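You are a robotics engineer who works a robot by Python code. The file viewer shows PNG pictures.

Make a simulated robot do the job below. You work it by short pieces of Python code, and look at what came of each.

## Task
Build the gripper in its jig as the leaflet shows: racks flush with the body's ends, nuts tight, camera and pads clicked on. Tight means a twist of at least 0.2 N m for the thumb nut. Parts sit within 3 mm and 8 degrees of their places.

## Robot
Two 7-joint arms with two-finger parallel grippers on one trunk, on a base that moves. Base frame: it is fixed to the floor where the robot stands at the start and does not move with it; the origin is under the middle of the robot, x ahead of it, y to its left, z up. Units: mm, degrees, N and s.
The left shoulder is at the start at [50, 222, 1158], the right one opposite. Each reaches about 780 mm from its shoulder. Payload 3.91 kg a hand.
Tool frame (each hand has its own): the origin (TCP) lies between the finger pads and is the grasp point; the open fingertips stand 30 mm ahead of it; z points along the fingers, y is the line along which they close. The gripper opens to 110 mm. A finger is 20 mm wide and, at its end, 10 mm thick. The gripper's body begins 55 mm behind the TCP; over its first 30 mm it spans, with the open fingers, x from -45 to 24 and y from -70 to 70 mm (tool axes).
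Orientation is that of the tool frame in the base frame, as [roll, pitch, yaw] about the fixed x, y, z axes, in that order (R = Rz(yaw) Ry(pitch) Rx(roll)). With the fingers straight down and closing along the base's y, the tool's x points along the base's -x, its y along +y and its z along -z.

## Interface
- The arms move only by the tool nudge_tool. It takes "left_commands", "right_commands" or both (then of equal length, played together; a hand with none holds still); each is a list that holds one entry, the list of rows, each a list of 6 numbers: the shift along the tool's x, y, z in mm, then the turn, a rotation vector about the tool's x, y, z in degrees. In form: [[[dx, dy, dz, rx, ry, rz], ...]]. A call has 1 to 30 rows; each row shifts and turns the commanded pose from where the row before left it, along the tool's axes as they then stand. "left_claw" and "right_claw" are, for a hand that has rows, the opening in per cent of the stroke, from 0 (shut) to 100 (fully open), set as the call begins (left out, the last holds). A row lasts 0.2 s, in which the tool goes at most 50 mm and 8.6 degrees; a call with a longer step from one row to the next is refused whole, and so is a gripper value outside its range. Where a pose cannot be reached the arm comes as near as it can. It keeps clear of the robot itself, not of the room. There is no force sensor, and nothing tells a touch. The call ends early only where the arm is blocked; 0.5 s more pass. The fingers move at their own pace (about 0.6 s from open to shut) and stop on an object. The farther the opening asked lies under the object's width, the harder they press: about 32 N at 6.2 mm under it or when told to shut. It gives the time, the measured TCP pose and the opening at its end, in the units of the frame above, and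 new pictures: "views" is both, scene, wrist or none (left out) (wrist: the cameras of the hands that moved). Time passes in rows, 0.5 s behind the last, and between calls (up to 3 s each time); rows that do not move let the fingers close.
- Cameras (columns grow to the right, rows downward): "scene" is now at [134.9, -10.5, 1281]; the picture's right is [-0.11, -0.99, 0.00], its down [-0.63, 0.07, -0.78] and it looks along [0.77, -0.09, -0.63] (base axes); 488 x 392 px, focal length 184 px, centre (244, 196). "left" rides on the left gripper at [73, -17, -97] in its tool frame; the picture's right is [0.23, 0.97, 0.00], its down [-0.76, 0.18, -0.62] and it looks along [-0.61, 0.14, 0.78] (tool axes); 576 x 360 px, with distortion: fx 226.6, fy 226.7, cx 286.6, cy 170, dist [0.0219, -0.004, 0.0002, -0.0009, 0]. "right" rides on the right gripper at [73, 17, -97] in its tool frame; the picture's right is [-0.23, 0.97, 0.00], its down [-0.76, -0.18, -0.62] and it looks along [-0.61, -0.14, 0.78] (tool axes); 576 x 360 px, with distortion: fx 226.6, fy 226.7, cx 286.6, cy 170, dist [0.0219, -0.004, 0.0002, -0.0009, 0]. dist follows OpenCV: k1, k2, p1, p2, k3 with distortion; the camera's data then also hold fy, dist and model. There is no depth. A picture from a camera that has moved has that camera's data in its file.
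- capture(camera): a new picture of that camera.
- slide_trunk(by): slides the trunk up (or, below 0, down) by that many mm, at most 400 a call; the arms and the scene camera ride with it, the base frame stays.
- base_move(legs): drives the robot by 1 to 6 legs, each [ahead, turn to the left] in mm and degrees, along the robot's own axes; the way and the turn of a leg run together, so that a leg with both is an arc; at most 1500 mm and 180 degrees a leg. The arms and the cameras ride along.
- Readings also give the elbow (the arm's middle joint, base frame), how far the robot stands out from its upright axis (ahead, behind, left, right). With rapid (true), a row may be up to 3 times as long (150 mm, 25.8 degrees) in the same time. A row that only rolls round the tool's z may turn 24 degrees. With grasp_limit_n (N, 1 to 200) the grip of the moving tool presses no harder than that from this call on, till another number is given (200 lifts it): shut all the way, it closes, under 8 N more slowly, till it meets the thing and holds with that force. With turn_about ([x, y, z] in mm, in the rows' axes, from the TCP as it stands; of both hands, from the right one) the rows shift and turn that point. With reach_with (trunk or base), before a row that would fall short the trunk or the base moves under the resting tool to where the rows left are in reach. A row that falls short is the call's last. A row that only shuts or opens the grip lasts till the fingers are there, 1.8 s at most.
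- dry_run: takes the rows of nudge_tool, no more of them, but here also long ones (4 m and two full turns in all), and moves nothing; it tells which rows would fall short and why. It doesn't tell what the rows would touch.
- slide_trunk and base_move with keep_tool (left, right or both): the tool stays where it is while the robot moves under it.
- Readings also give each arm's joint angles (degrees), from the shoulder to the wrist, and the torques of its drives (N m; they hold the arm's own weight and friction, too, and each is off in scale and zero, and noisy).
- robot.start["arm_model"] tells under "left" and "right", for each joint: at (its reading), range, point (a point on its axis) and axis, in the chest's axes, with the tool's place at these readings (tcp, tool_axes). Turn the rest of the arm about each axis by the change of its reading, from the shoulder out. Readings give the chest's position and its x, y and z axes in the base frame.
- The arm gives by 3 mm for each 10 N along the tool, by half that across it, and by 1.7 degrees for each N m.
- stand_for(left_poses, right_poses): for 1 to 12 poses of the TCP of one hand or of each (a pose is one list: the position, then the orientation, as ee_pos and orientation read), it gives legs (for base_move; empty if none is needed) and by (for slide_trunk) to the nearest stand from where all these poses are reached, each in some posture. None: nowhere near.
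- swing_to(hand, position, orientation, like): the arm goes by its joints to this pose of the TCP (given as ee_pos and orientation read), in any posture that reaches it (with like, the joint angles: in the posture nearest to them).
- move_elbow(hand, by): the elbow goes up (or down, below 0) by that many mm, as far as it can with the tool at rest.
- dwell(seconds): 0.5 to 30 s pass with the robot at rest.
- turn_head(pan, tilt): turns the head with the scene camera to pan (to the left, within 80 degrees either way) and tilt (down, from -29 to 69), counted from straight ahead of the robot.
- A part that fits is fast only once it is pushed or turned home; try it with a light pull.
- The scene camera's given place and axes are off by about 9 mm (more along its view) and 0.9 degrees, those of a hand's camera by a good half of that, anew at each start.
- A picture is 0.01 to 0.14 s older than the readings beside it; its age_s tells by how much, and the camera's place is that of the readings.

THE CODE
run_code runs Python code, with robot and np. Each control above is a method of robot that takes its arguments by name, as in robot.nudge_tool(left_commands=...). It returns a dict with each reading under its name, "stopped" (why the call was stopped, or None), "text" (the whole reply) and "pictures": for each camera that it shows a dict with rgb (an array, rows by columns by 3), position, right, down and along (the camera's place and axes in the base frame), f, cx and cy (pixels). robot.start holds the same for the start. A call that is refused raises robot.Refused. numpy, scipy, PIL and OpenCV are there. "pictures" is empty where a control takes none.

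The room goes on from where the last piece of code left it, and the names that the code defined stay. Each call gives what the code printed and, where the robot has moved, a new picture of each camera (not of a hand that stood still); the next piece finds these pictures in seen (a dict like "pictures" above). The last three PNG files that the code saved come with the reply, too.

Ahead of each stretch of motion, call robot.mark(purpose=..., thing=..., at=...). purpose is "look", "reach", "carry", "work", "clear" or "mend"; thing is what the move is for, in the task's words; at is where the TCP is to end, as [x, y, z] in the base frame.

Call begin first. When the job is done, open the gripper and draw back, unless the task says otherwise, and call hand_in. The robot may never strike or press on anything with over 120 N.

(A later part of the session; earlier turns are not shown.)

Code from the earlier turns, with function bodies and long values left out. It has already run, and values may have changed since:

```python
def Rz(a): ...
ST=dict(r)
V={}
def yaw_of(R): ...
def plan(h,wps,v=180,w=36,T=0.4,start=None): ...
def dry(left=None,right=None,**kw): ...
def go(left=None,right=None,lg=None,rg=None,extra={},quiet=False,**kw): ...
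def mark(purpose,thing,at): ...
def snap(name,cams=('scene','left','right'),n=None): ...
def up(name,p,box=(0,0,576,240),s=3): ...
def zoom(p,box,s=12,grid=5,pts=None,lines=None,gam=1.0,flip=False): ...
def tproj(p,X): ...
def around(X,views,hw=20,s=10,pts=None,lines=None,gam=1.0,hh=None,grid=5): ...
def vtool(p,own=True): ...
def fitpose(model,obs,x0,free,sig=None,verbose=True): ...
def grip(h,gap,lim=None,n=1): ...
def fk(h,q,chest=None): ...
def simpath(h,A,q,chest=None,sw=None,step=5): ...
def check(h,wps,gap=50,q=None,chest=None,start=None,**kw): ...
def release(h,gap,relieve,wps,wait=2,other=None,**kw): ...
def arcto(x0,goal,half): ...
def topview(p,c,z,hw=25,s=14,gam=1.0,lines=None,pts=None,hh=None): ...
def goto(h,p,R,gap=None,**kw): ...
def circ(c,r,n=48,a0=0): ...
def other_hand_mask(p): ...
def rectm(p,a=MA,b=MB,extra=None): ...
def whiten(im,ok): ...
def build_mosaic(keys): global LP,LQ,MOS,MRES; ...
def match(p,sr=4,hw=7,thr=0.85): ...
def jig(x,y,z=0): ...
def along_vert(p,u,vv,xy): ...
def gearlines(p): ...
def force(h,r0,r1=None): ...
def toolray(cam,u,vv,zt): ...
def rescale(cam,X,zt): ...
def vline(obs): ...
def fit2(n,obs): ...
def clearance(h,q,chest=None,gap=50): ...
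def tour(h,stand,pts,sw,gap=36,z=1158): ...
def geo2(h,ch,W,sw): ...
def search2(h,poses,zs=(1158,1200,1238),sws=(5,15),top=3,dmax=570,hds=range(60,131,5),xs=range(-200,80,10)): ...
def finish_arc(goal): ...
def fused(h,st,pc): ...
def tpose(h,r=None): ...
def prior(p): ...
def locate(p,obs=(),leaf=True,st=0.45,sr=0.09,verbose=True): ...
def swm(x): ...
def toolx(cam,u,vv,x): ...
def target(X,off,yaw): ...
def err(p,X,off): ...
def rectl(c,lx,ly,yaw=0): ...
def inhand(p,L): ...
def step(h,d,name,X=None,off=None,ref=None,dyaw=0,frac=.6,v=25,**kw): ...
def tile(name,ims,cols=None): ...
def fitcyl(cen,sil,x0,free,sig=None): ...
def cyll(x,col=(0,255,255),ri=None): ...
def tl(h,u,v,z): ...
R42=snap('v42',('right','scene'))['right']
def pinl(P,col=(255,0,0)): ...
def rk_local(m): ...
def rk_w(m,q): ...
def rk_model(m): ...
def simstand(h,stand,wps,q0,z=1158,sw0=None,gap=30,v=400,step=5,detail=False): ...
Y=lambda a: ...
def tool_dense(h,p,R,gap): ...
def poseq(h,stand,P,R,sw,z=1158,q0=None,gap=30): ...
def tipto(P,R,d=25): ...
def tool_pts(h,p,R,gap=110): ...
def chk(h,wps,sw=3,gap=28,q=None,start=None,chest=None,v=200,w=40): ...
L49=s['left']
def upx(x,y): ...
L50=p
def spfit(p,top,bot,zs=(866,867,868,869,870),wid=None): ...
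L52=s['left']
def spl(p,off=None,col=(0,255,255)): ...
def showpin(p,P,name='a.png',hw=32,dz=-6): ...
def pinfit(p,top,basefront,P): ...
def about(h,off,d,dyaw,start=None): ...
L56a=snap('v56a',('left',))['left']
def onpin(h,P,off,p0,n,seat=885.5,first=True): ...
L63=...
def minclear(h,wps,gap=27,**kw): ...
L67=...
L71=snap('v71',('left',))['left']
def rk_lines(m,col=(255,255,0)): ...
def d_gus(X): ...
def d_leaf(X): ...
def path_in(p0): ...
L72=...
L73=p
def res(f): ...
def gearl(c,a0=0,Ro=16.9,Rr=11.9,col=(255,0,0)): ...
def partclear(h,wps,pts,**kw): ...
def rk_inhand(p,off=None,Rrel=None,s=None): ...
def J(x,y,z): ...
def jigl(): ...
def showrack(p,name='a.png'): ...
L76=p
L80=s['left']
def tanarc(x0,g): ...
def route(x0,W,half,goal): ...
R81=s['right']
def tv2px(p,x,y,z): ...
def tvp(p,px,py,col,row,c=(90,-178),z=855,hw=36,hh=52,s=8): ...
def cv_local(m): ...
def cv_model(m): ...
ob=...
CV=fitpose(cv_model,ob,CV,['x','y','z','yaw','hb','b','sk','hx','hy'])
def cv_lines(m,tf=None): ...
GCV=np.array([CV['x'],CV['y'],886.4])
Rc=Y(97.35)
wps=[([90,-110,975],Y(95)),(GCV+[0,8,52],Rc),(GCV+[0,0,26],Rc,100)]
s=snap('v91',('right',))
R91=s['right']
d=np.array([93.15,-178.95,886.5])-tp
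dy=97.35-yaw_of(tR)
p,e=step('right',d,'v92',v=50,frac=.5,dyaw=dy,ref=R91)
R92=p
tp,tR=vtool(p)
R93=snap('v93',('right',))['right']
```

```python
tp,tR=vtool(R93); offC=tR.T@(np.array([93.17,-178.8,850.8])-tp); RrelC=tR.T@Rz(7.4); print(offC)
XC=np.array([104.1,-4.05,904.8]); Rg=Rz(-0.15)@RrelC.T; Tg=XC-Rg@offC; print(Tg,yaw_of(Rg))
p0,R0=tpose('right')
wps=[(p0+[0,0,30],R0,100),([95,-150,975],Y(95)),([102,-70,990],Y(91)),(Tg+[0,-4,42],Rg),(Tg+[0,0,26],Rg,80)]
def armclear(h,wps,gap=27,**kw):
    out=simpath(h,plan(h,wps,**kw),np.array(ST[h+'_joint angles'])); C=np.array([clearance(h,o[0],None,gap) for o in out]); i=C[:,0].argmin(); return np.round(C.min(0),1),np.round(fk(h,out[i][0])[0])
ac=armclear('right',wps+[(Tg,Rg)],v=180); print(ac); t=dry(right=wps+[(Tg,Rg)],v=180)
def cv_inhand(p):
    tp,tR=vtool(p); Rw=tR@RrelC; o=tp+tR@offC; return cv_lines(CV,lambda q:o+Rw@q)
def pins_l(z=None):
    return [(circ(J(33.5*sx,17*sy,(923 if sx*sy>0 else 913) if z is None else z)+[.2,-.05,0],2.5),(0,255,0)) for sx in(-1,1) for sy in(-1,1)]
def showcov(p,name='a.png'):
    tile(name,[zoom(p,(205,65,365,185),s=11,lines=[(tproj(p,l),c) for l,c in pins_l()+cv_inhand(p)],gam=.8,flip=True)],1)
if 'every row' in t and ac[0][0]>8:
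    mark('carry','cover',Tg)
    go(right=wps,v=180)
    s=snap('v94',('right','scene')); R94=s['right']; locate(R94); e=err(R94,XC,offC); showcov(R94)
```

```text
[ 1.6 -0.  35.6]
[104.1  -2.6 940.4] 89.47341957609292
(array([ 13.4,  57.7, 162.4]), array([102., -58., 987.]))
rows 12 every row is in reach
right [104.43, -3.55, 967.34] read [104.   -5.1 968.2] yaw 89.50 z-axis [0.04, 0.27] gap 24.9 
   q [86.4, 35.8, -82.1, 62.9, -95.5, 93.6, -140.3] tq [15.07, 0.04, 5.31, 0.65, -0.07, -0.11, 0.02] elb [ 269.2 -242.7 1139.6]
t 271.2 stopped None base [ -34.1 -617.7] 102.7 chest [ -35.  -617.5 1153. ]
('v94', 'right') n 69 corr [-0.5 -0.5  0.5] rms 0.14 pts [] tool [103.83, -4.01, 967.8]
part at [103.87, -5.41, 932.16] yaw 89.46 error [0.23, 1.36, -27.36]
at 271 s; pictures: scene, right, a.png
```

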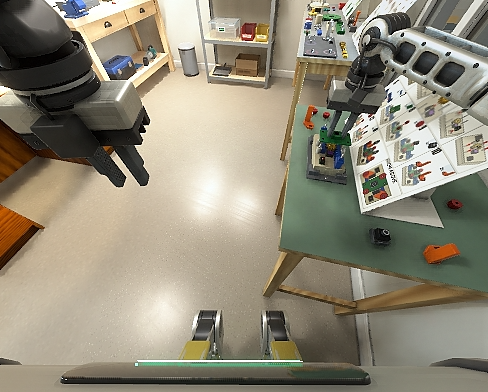

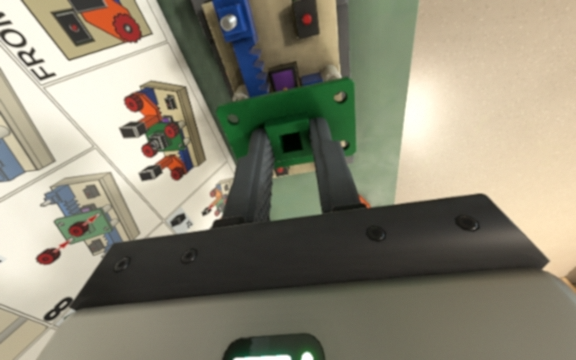

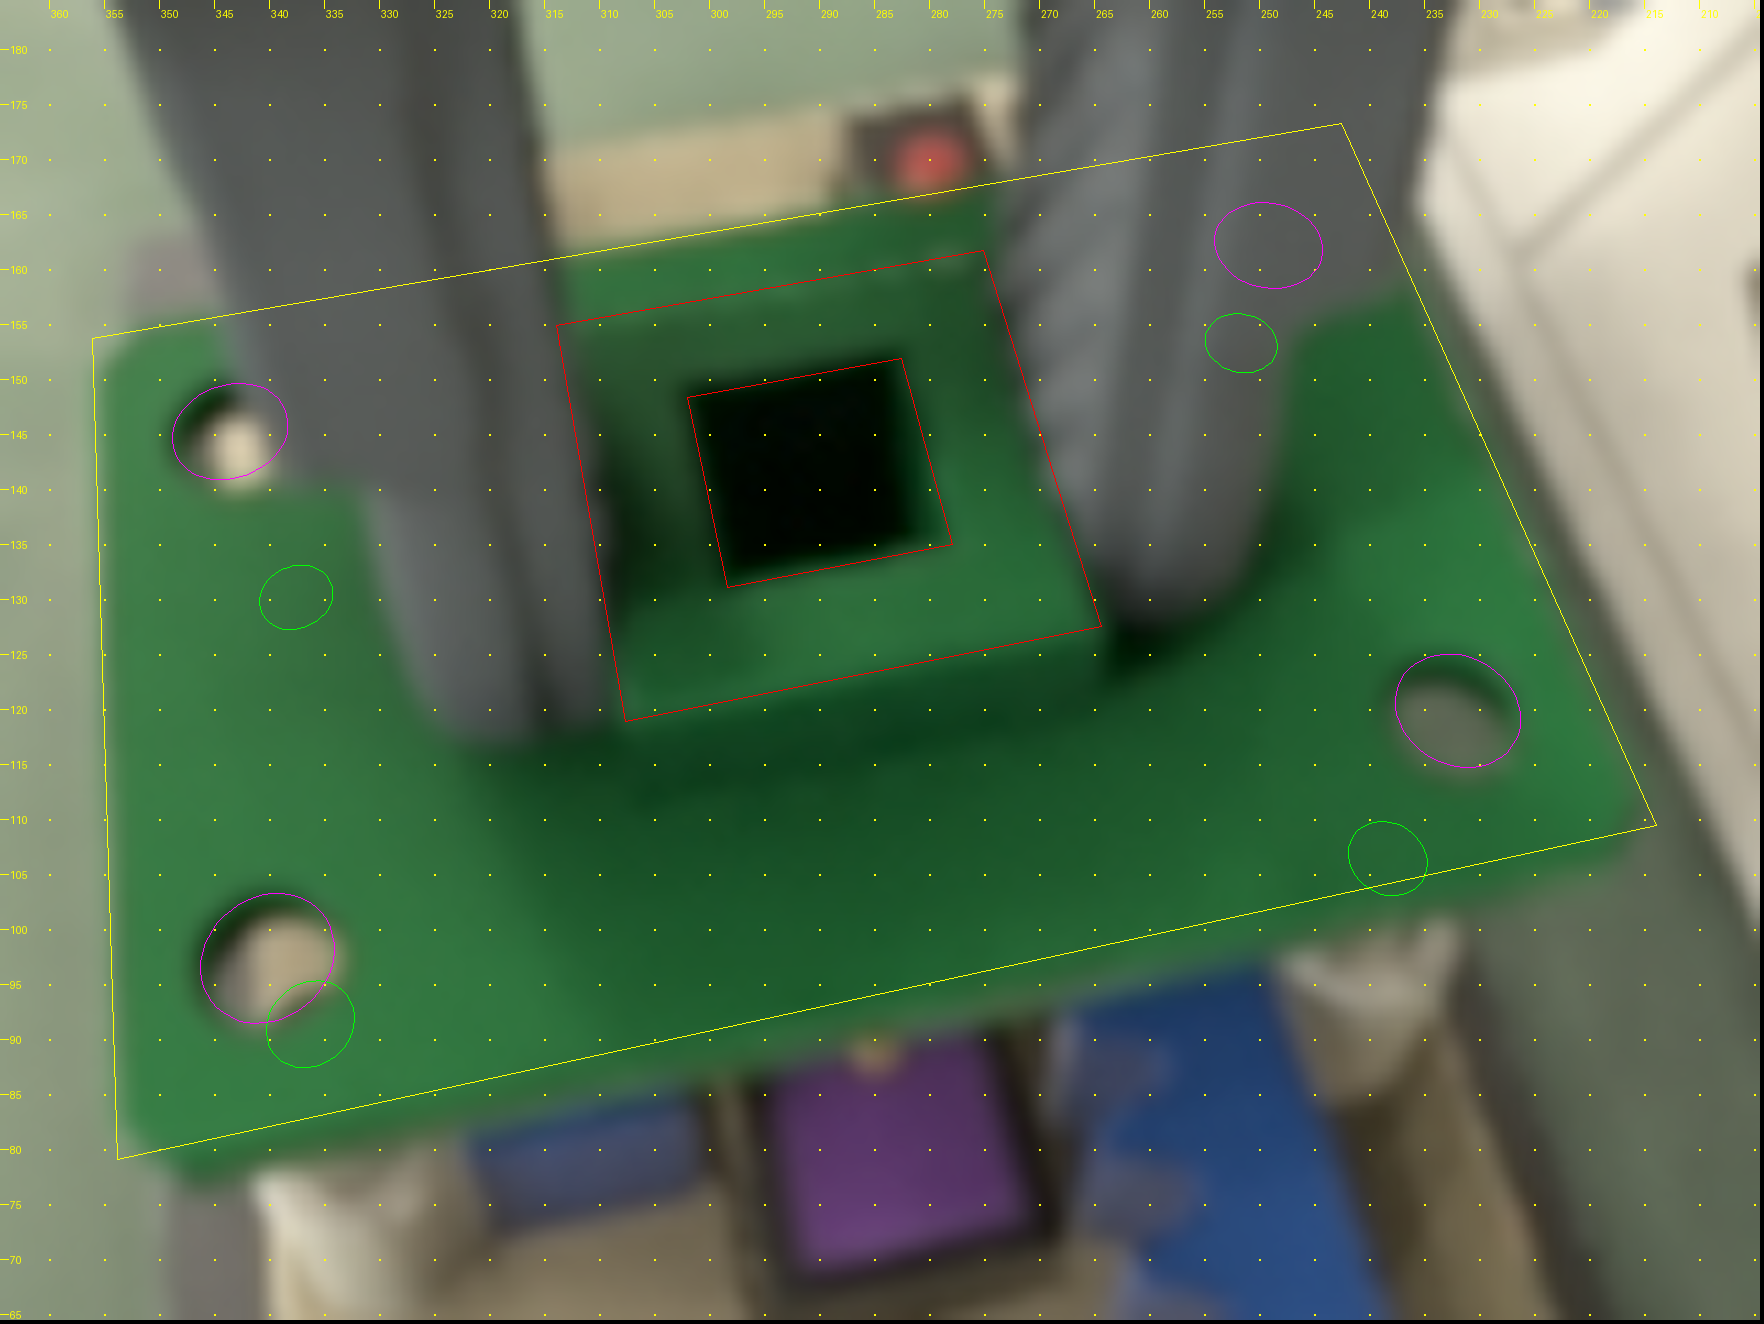

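```python
p,e=step('right',[e[0],e[1],-8.0],'v95',XC,offC,ref=R94,v=25,frac=.5); R95=p; showcov(p)
```

```text
right [103.98, -2.29, 958.89] read [104.6  -2.8 959. ] yaw 89.49 z-axis [0.09, 0.21] gap 24.9 
   q [85.6, 35.5, -82.3, 62.4, -95.8, 92.7, -140.5] tq [15.27, 0.96, 5.44, 0.54, -0.06, -0.08, 0.05] elb [ 268.6 -241.7 1135.9]
t 272.3 stopped None base [ -34.1 -617.7] 102.7 chest [ -35.1 -617.6 1153. ]
('v95', 'right') n 65 corr [-0.7 -0.7  0.8] rms 0.15 pts [] tool [103.12, -2.98, 959.66]
part at [103.15, -4.4, 924.03] yaw 89.49 error [0.95, 0.35, -19.23]
force ([-0.3, 0.1, -0.5], 0.03)
at 272 s; pictures: scene, right, a.png
```

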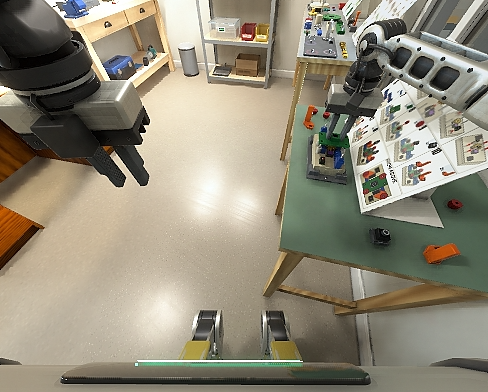

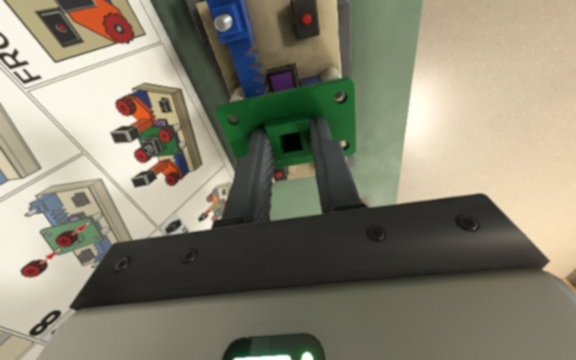

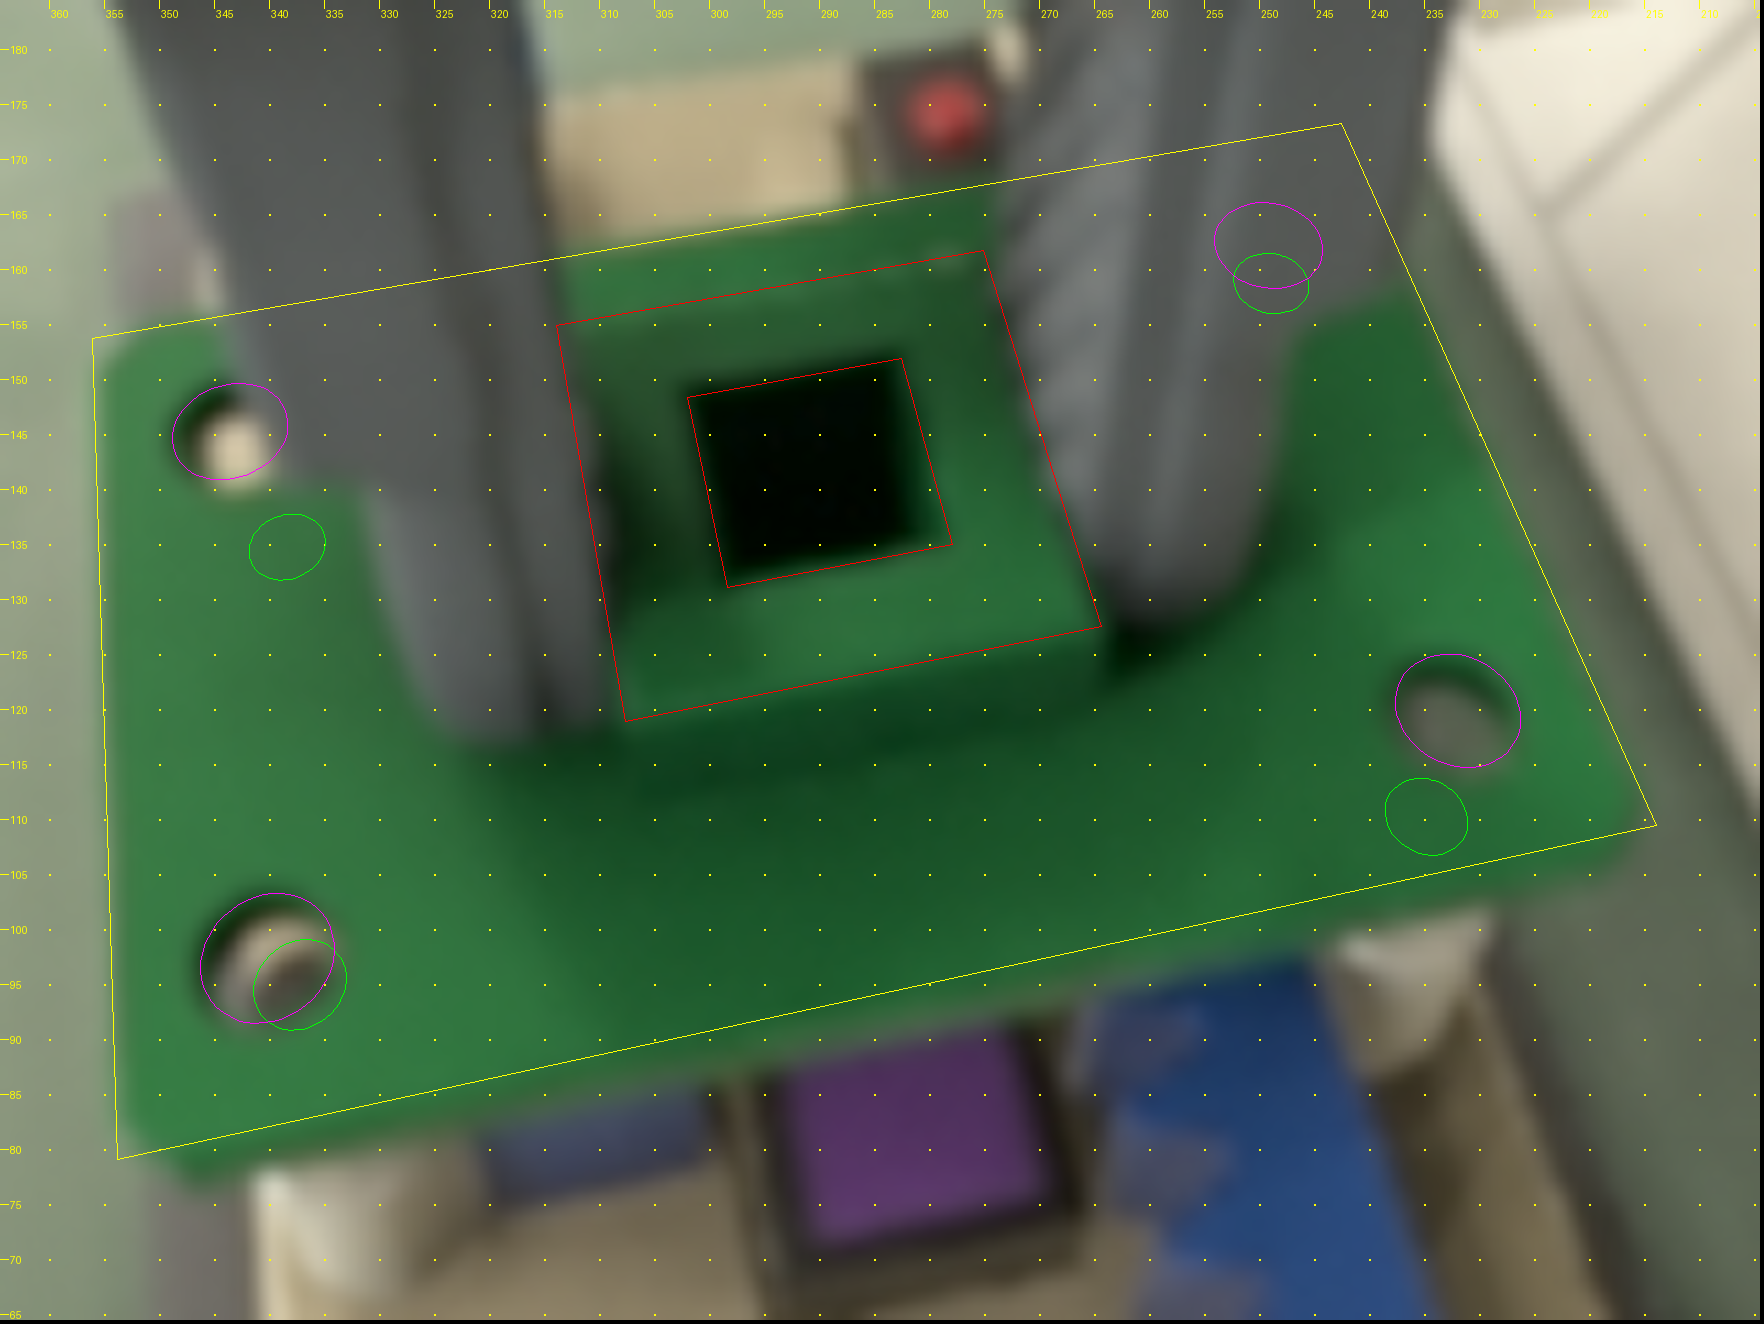

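```python
p,e=step('right',[0.85,0.15,-4.2],'v96',XC,offC,ref=R95,v=10,frac=.1); R96=p; showcov(p)
```

```text
right [105.39, -1.61, 955.13] read [105.4  -2.6 955.1] yaw 89.50 z-axis [-0.0, 0.27] gap 24.9 
   q [85.3, 35.5, -82.4, 62.1, -95.9, 92.3, -140.8] tq [15.19, 0.94, 5.36, 0.47, -0.07, -0.13, 0.04] elb [ 270.6 -242.5 1136. ]
t 273.3 stopped None base [ -34.1 -617.7] 102.7 chest [ -35.1 -617.6 1153. ]
('v96', 'right') n 61 corr [-1.1 -0.7  0.8] rms 0.16 pts [] tool [104.11, -2.34, 955.87]
part at [104.09, -3.76, 920.24] yaw 89.48 error [0.01, -0.29, -15.44]
force ([0.1, -0.3, 0.3], -0.01)
at 273 s; pictures: scene, right, a.png
```

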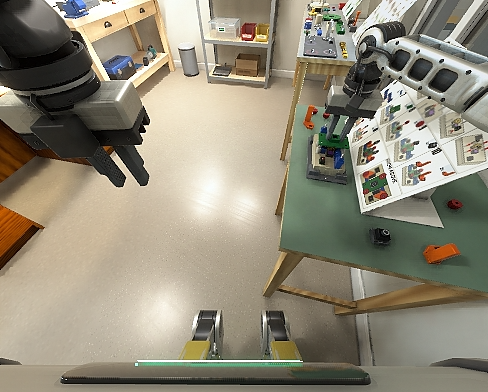

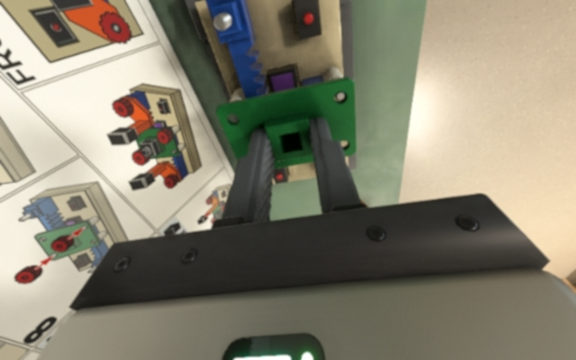

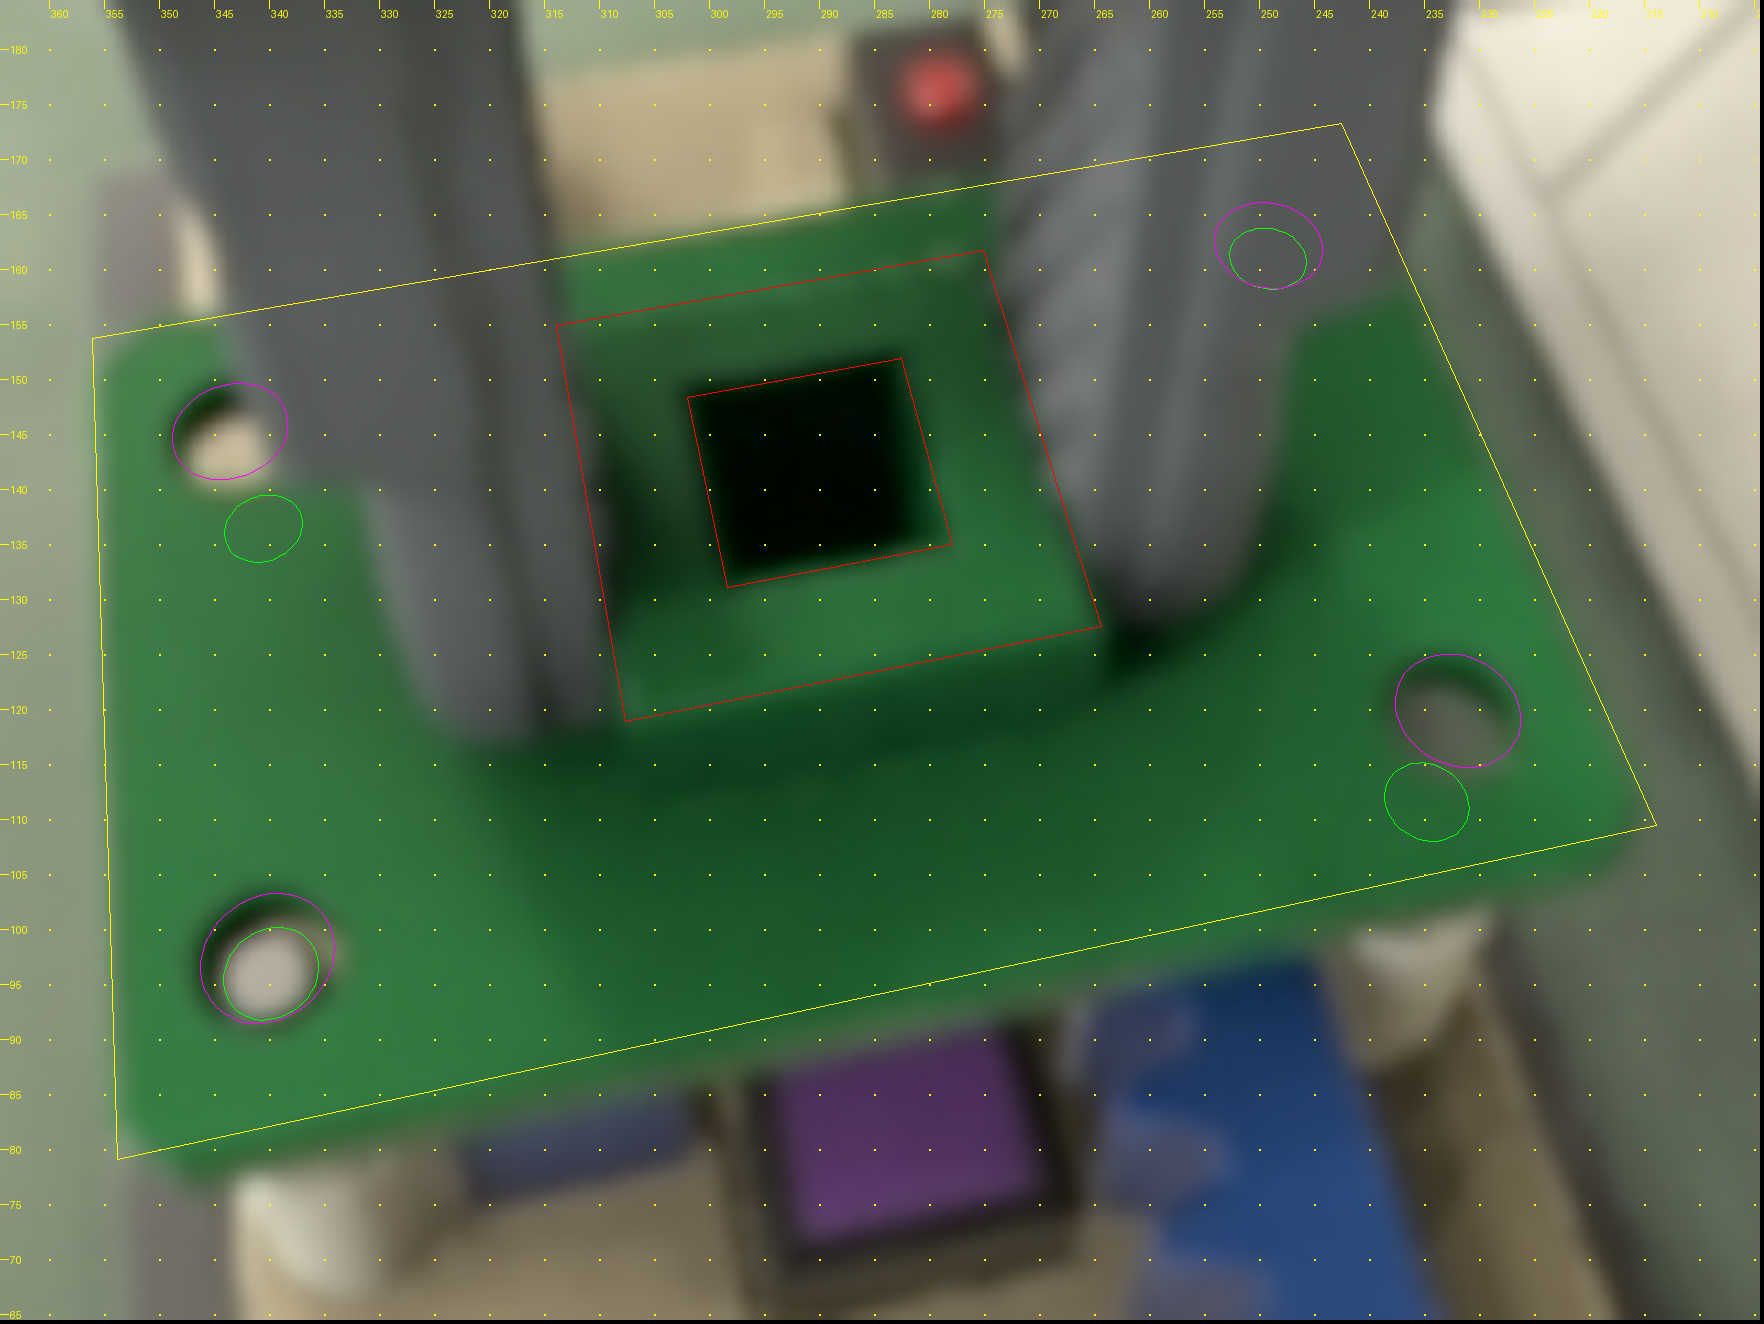

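```python
p,e=step('right',[0,-0.2,-10.2],'v97',XC,offC,ref=R95,v=25,frac=.3); f=force('right',R95['st'])
if f[0][2]<3.5:
    p,e=step('right',[e[0]*.6,e[1]*.6,e[2]-1.0],'v98',XC,offC,ref=R95,v=20,frac=.3)
R98=p; showcov(p)
```

```text
right [104.02, -2.26, 944.7] read [103.7  -3.6 945.5] yaw 89.46 z-axis [0.12, 0.19] gap 24.9 
   q [84.2, 35.4, -82.6, 62.1, -96.3, 91.2, -140.7] tq [15.1, 0.86, 5.51, 0.56, 0.0, -0.1, 0.02] elb [ 266.7 -240.7 1130.7]
t 274.6 stopped None base [ -34.1 -617.7] 102.7 chest [ -35.1 -617.6 1153. ]
('v97', 'right') n 60 corr [-0.6 -0.4  0.6] rms 0.15 pts [] tool [103.34, -2.55, 945.31]
part at [103.4, -3.95, 909.68] yaw 89.43 error [0.7, -0.1, -4.88]
force ([0.3, 0.1, 0.1], -0.03)
right [104.9, -1.79, 941.98] read [105.8  -3.  941.9] yaw 89.43 z-axis [-0.1, 0.26] gap 24.9 
   q [83.9, 35.4, -82.6, 61.9, -96.3, 90.8, -140.9] tq [12.14, 0.1, 4.14, 0.01, 0.02, -0.11, -0.01] elb [ 268.5 -242.2 1127.9]
t 275.4 stopped None base [ -34.1 -617.7] 102.7 chest [ -35.1 -618.1 1153.2]
('v98', 'right') n 59 corr [-0.9 -0.8  0.7] rms 0.18 pts [] tool [103.98, -2.6, 942.67]
part at [103.92, -4.02, 907.04] yaw 89.42 error [0.18, -0.03, -2.24]
force ([0.4, -0.0, 5.7], -0.05)
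at 275 s; pictures: scene, right, a.png
```

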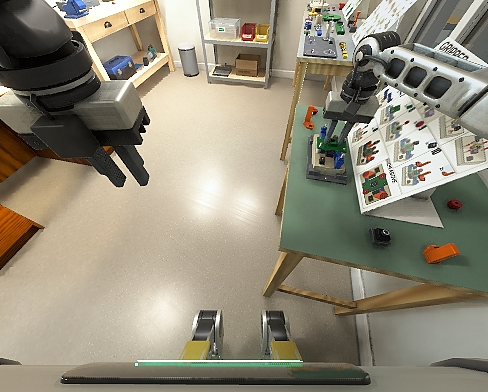

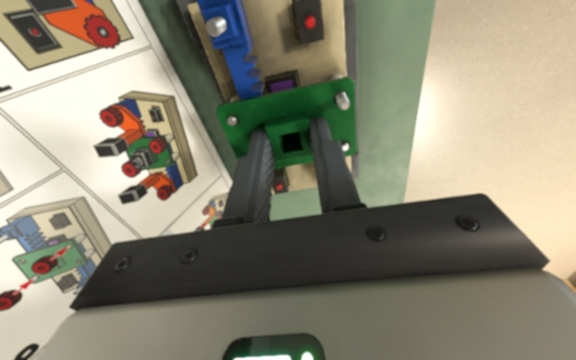

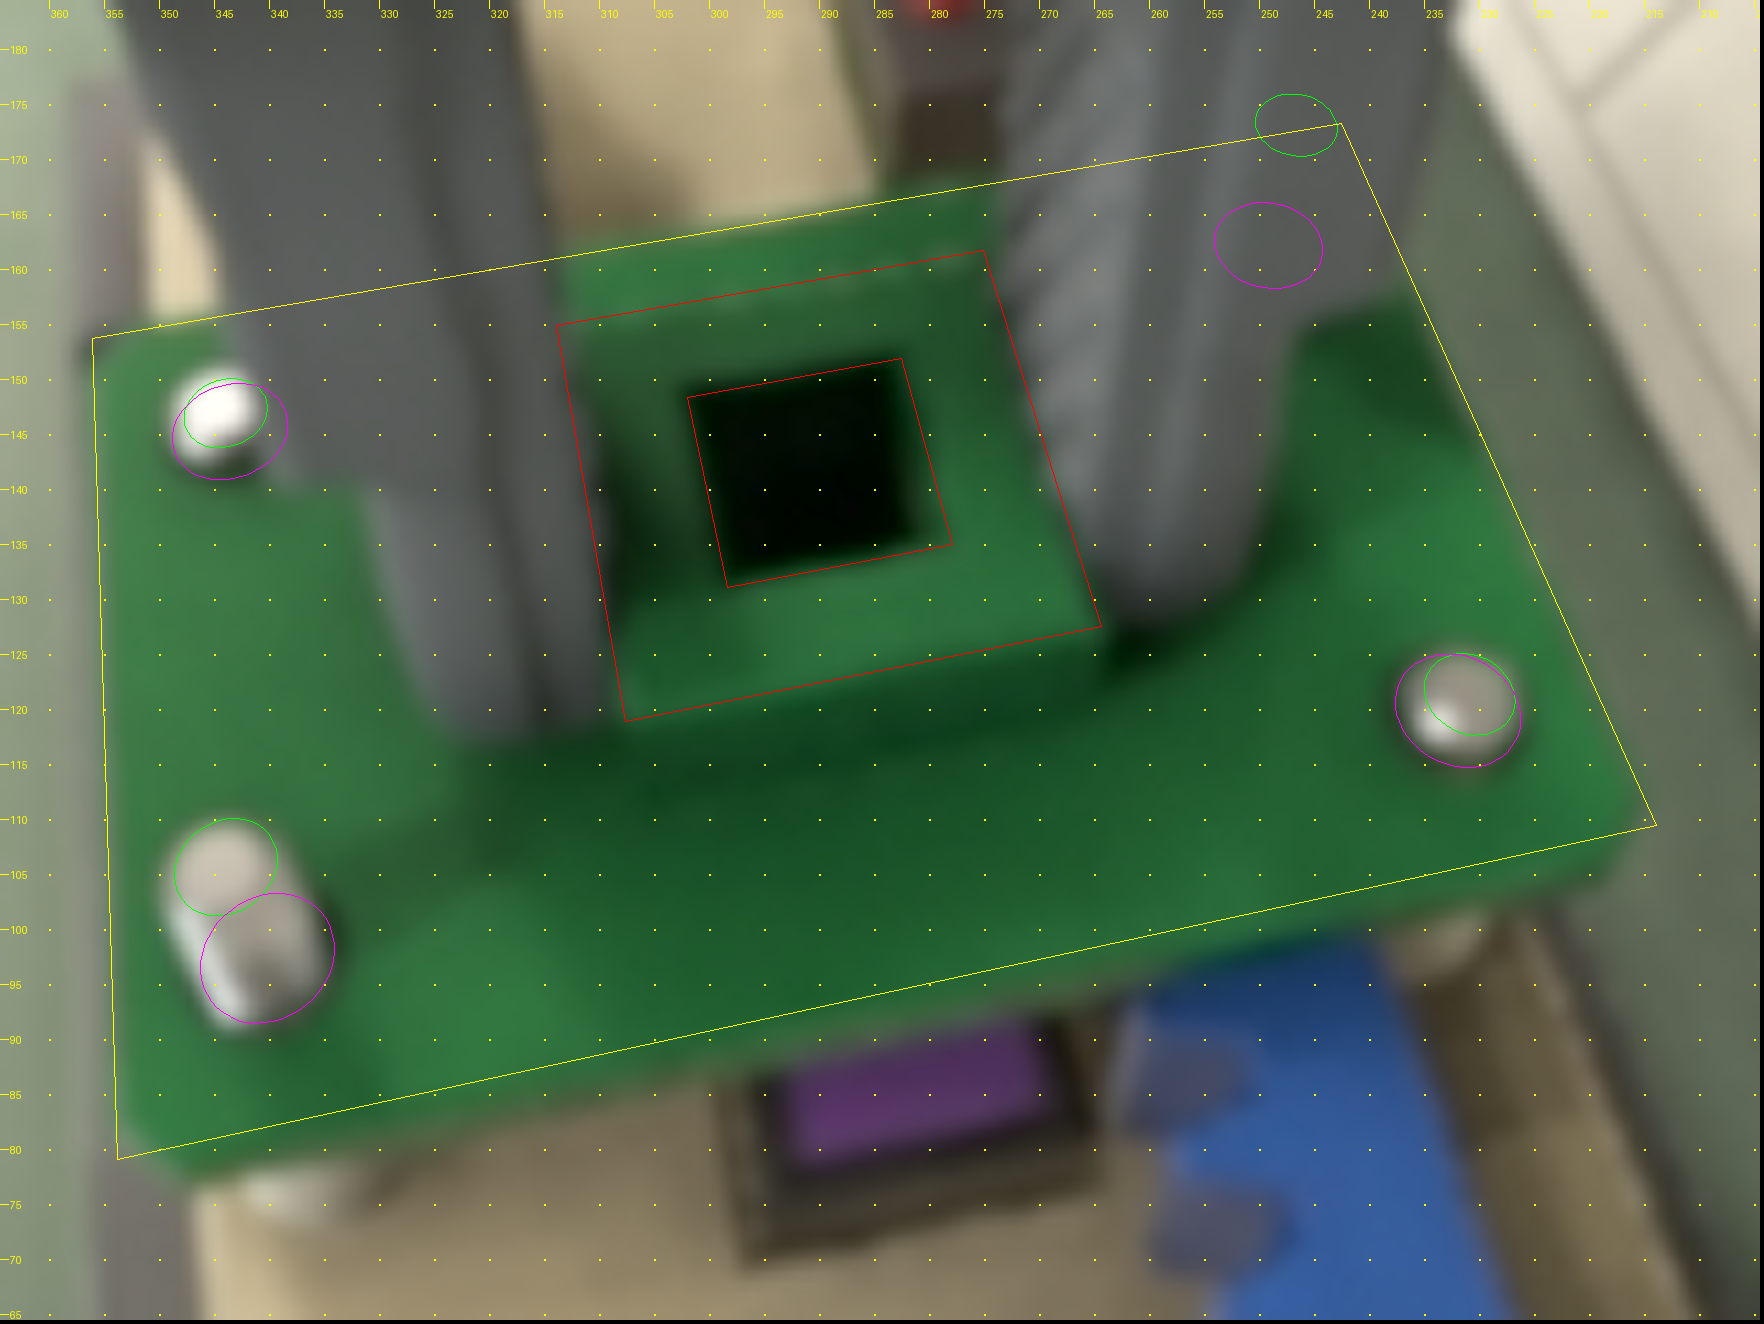

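```python
ims=[]
for p,(sx,sy) in ((L63,(-1,1)),(L56a,(1,1)),(L56a,(1,-1)),(L52,(1,-1)),(L76,(-1,-1)),(L80,(-1,-1))):
    c=J(33.5*sx,17*sy,0); ln=[(circ([c[0],c[1],z],6.5),col) for z,col in ((886.8,(0,255,255)),(904.8,(0,255,0)),(907,(255,0,0)))]
    ims+=around([c[0],c[1],899],[p],hw=17,hh=21,s=18,lines=ln,gam=1.2)
tile('a.png',ims,3)
S98=snap('v98s',('scene',),n=6)['scene']; zoom(S98,(300,115,360,185),s=18,grid=10,gam=.8).save('b.png')
```

```text
at 275 s; pictures: a.png, b.png
```

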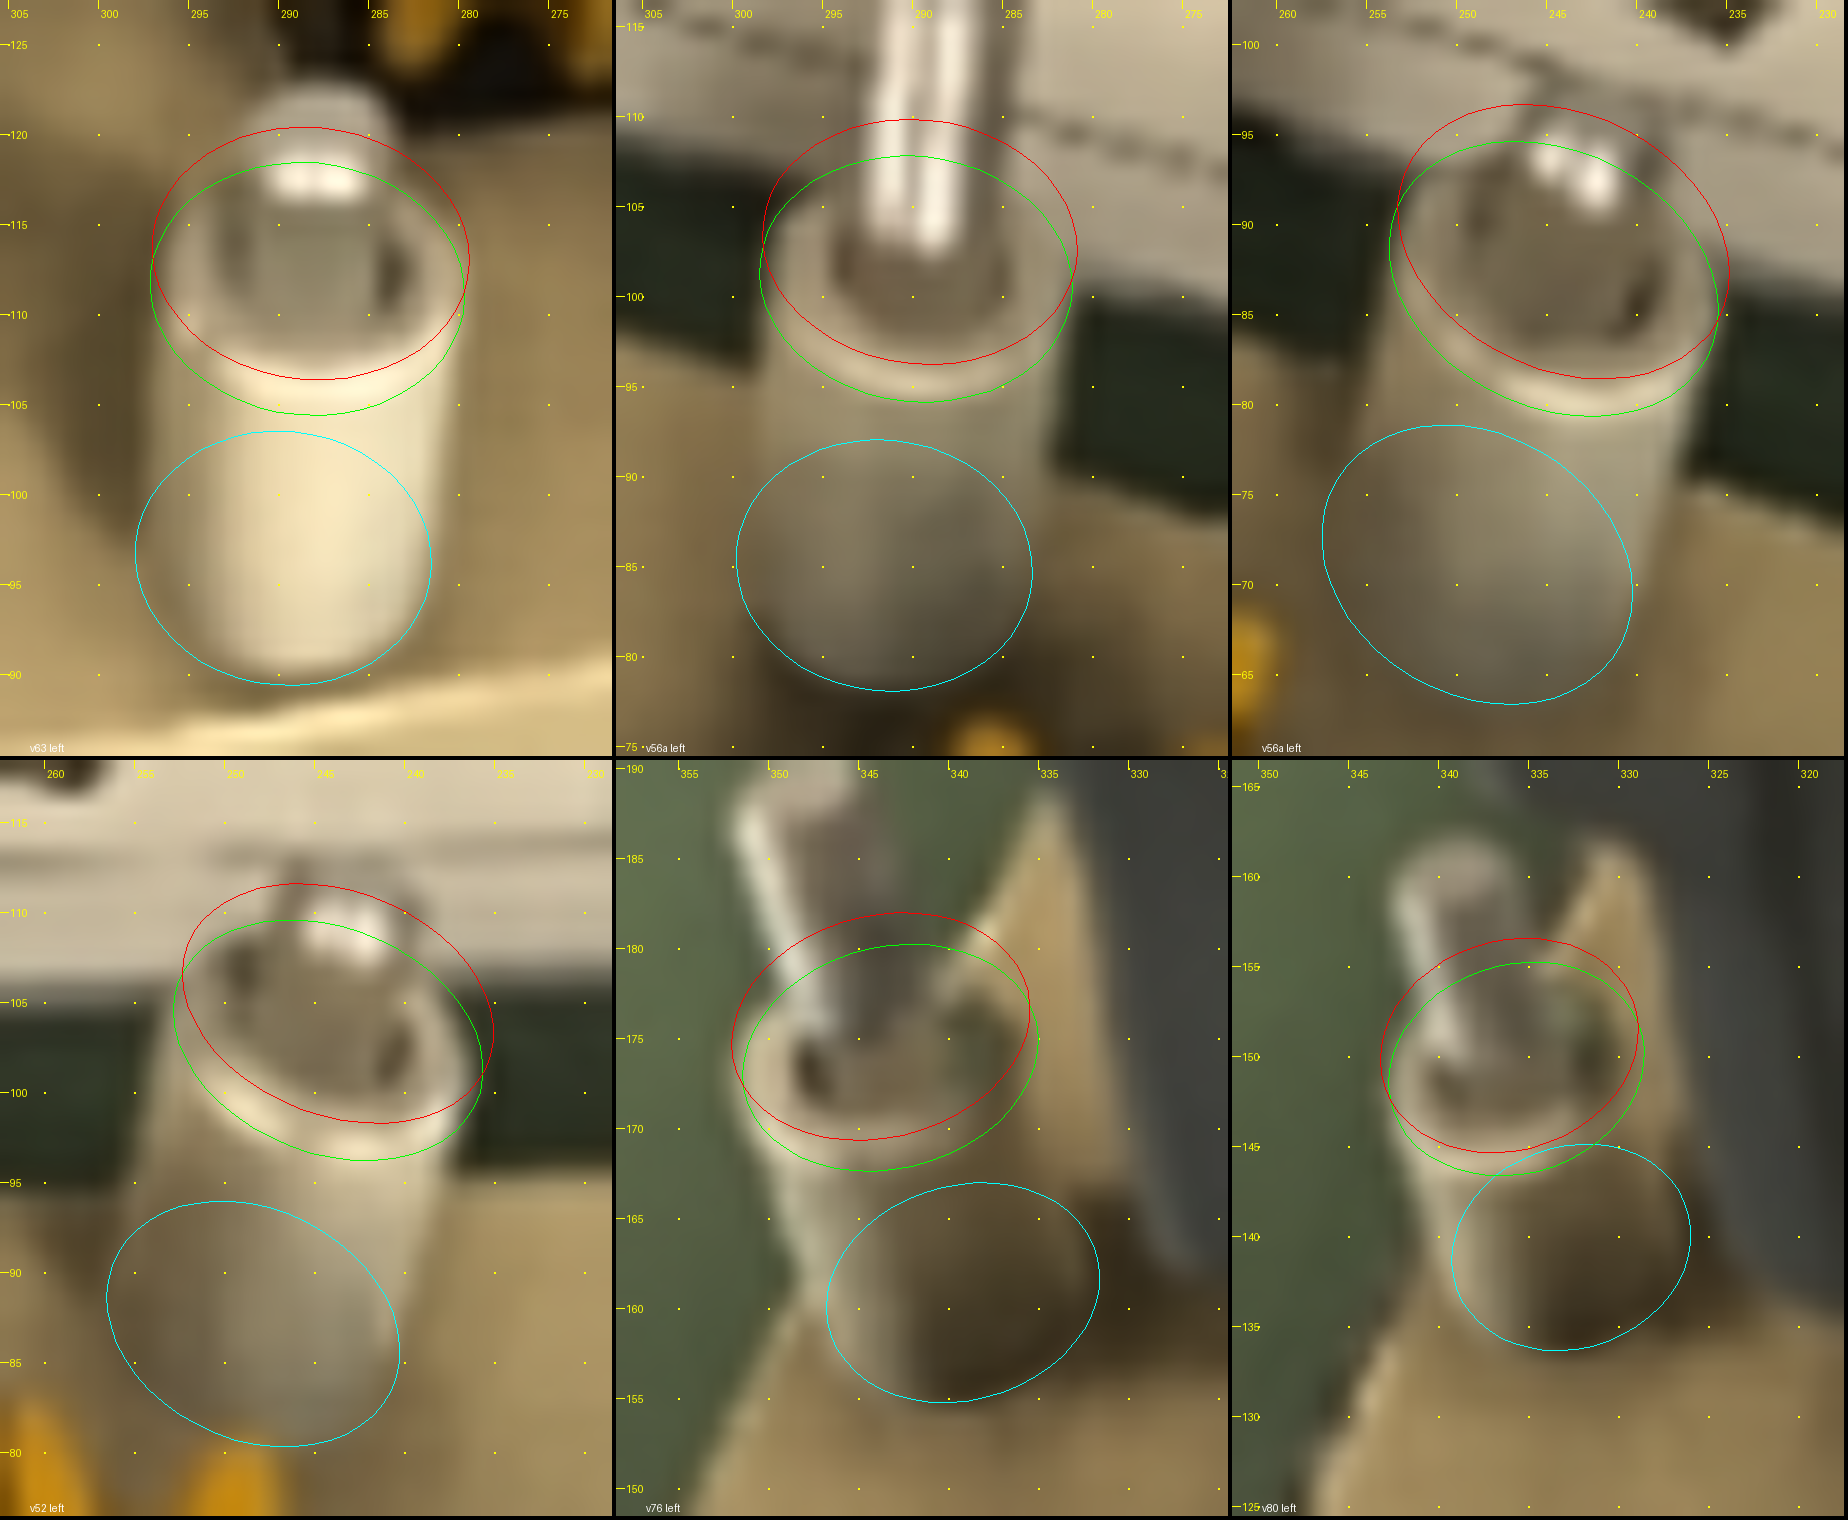

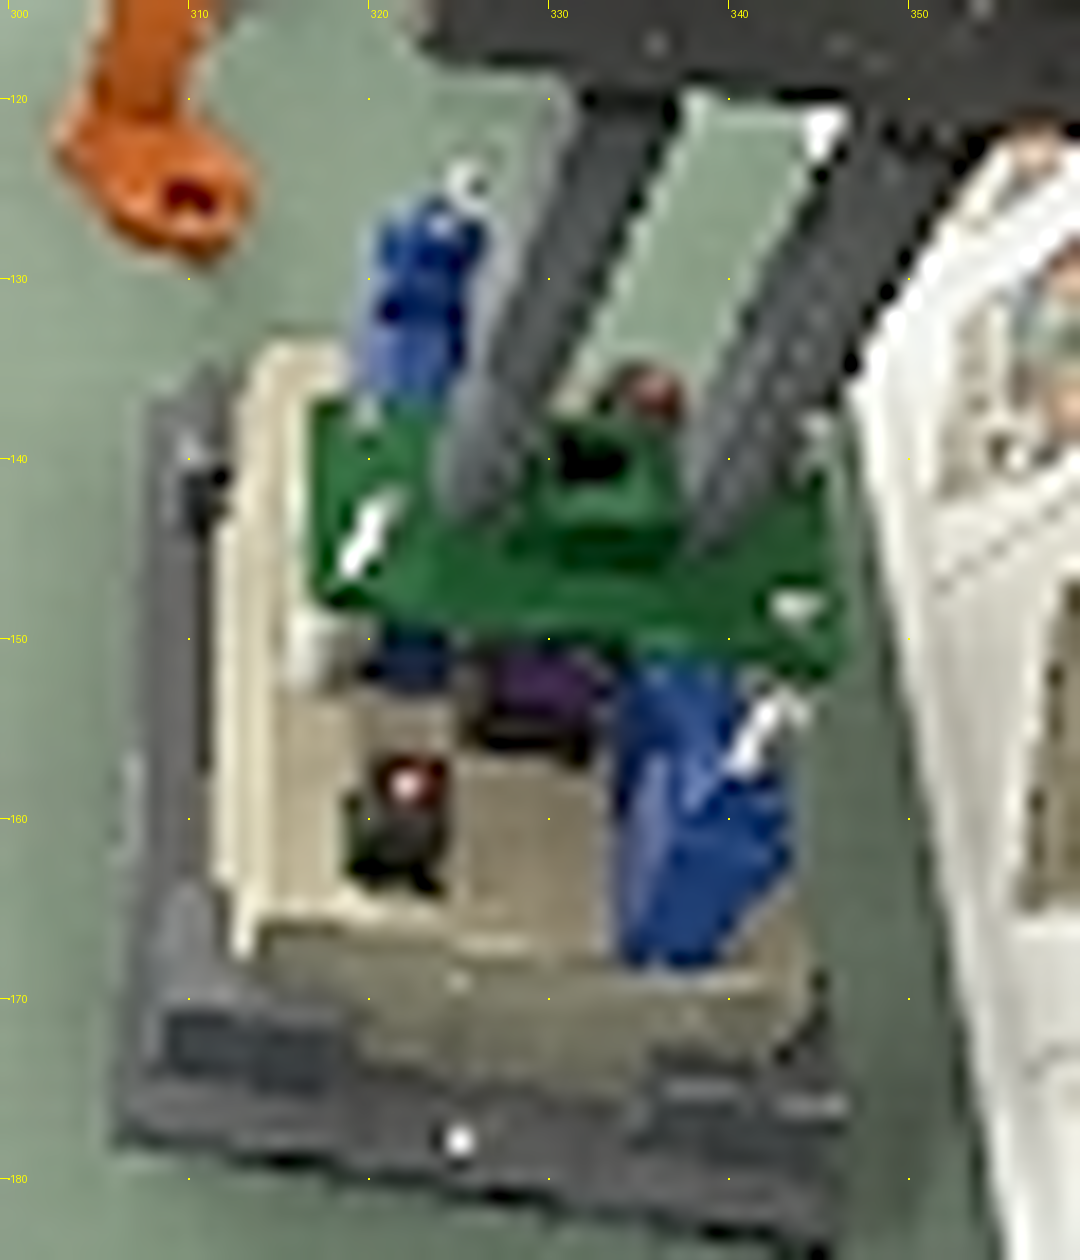

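```python
p0,R0=tpose('right')
mark('clear','cover',p0+[0,0,42])
release('right',35,[0,0,1.5],[(p0+[0,0,42],R0)],v=120)
s=snap('v99',('right',)); R99=s['right']; locate(R99); up('b.png',R99)
ims=around([422.5,-19,858],[L72,L73],hw=40,s=11,gam=.8)+around([114,243,858],[L49,L50],hw=45,s=10,gam=.8)
tile('a.png',ims,2)
```

```text
right [105.11, -3.08, 982.5] read [105.5  -3.5 982.3] yaw 89.41 z-axis [-0.22, 0.25] gap 34.9 
   q [87.8, 35.8, -81.5, 62.7, -95.0, 95.2, -140.5] tq [15.27, 0.52, 5.23, 0.43, 0.06, 0.07, 0.02] elb [ 271.9 -241.9 1146.3]
t 276.9 stopped None base [ -34.1 -617.7] 102.7 chest [ -35.1 -617.6 1153. ]
('v99', 'right') n 75 corr [-0.2 -0.5  0.3] rms 0.18 pts [] tool [104.81, -3.63, 982.79]
at 277 s; pictures: scene, right, b.png, a.png
```

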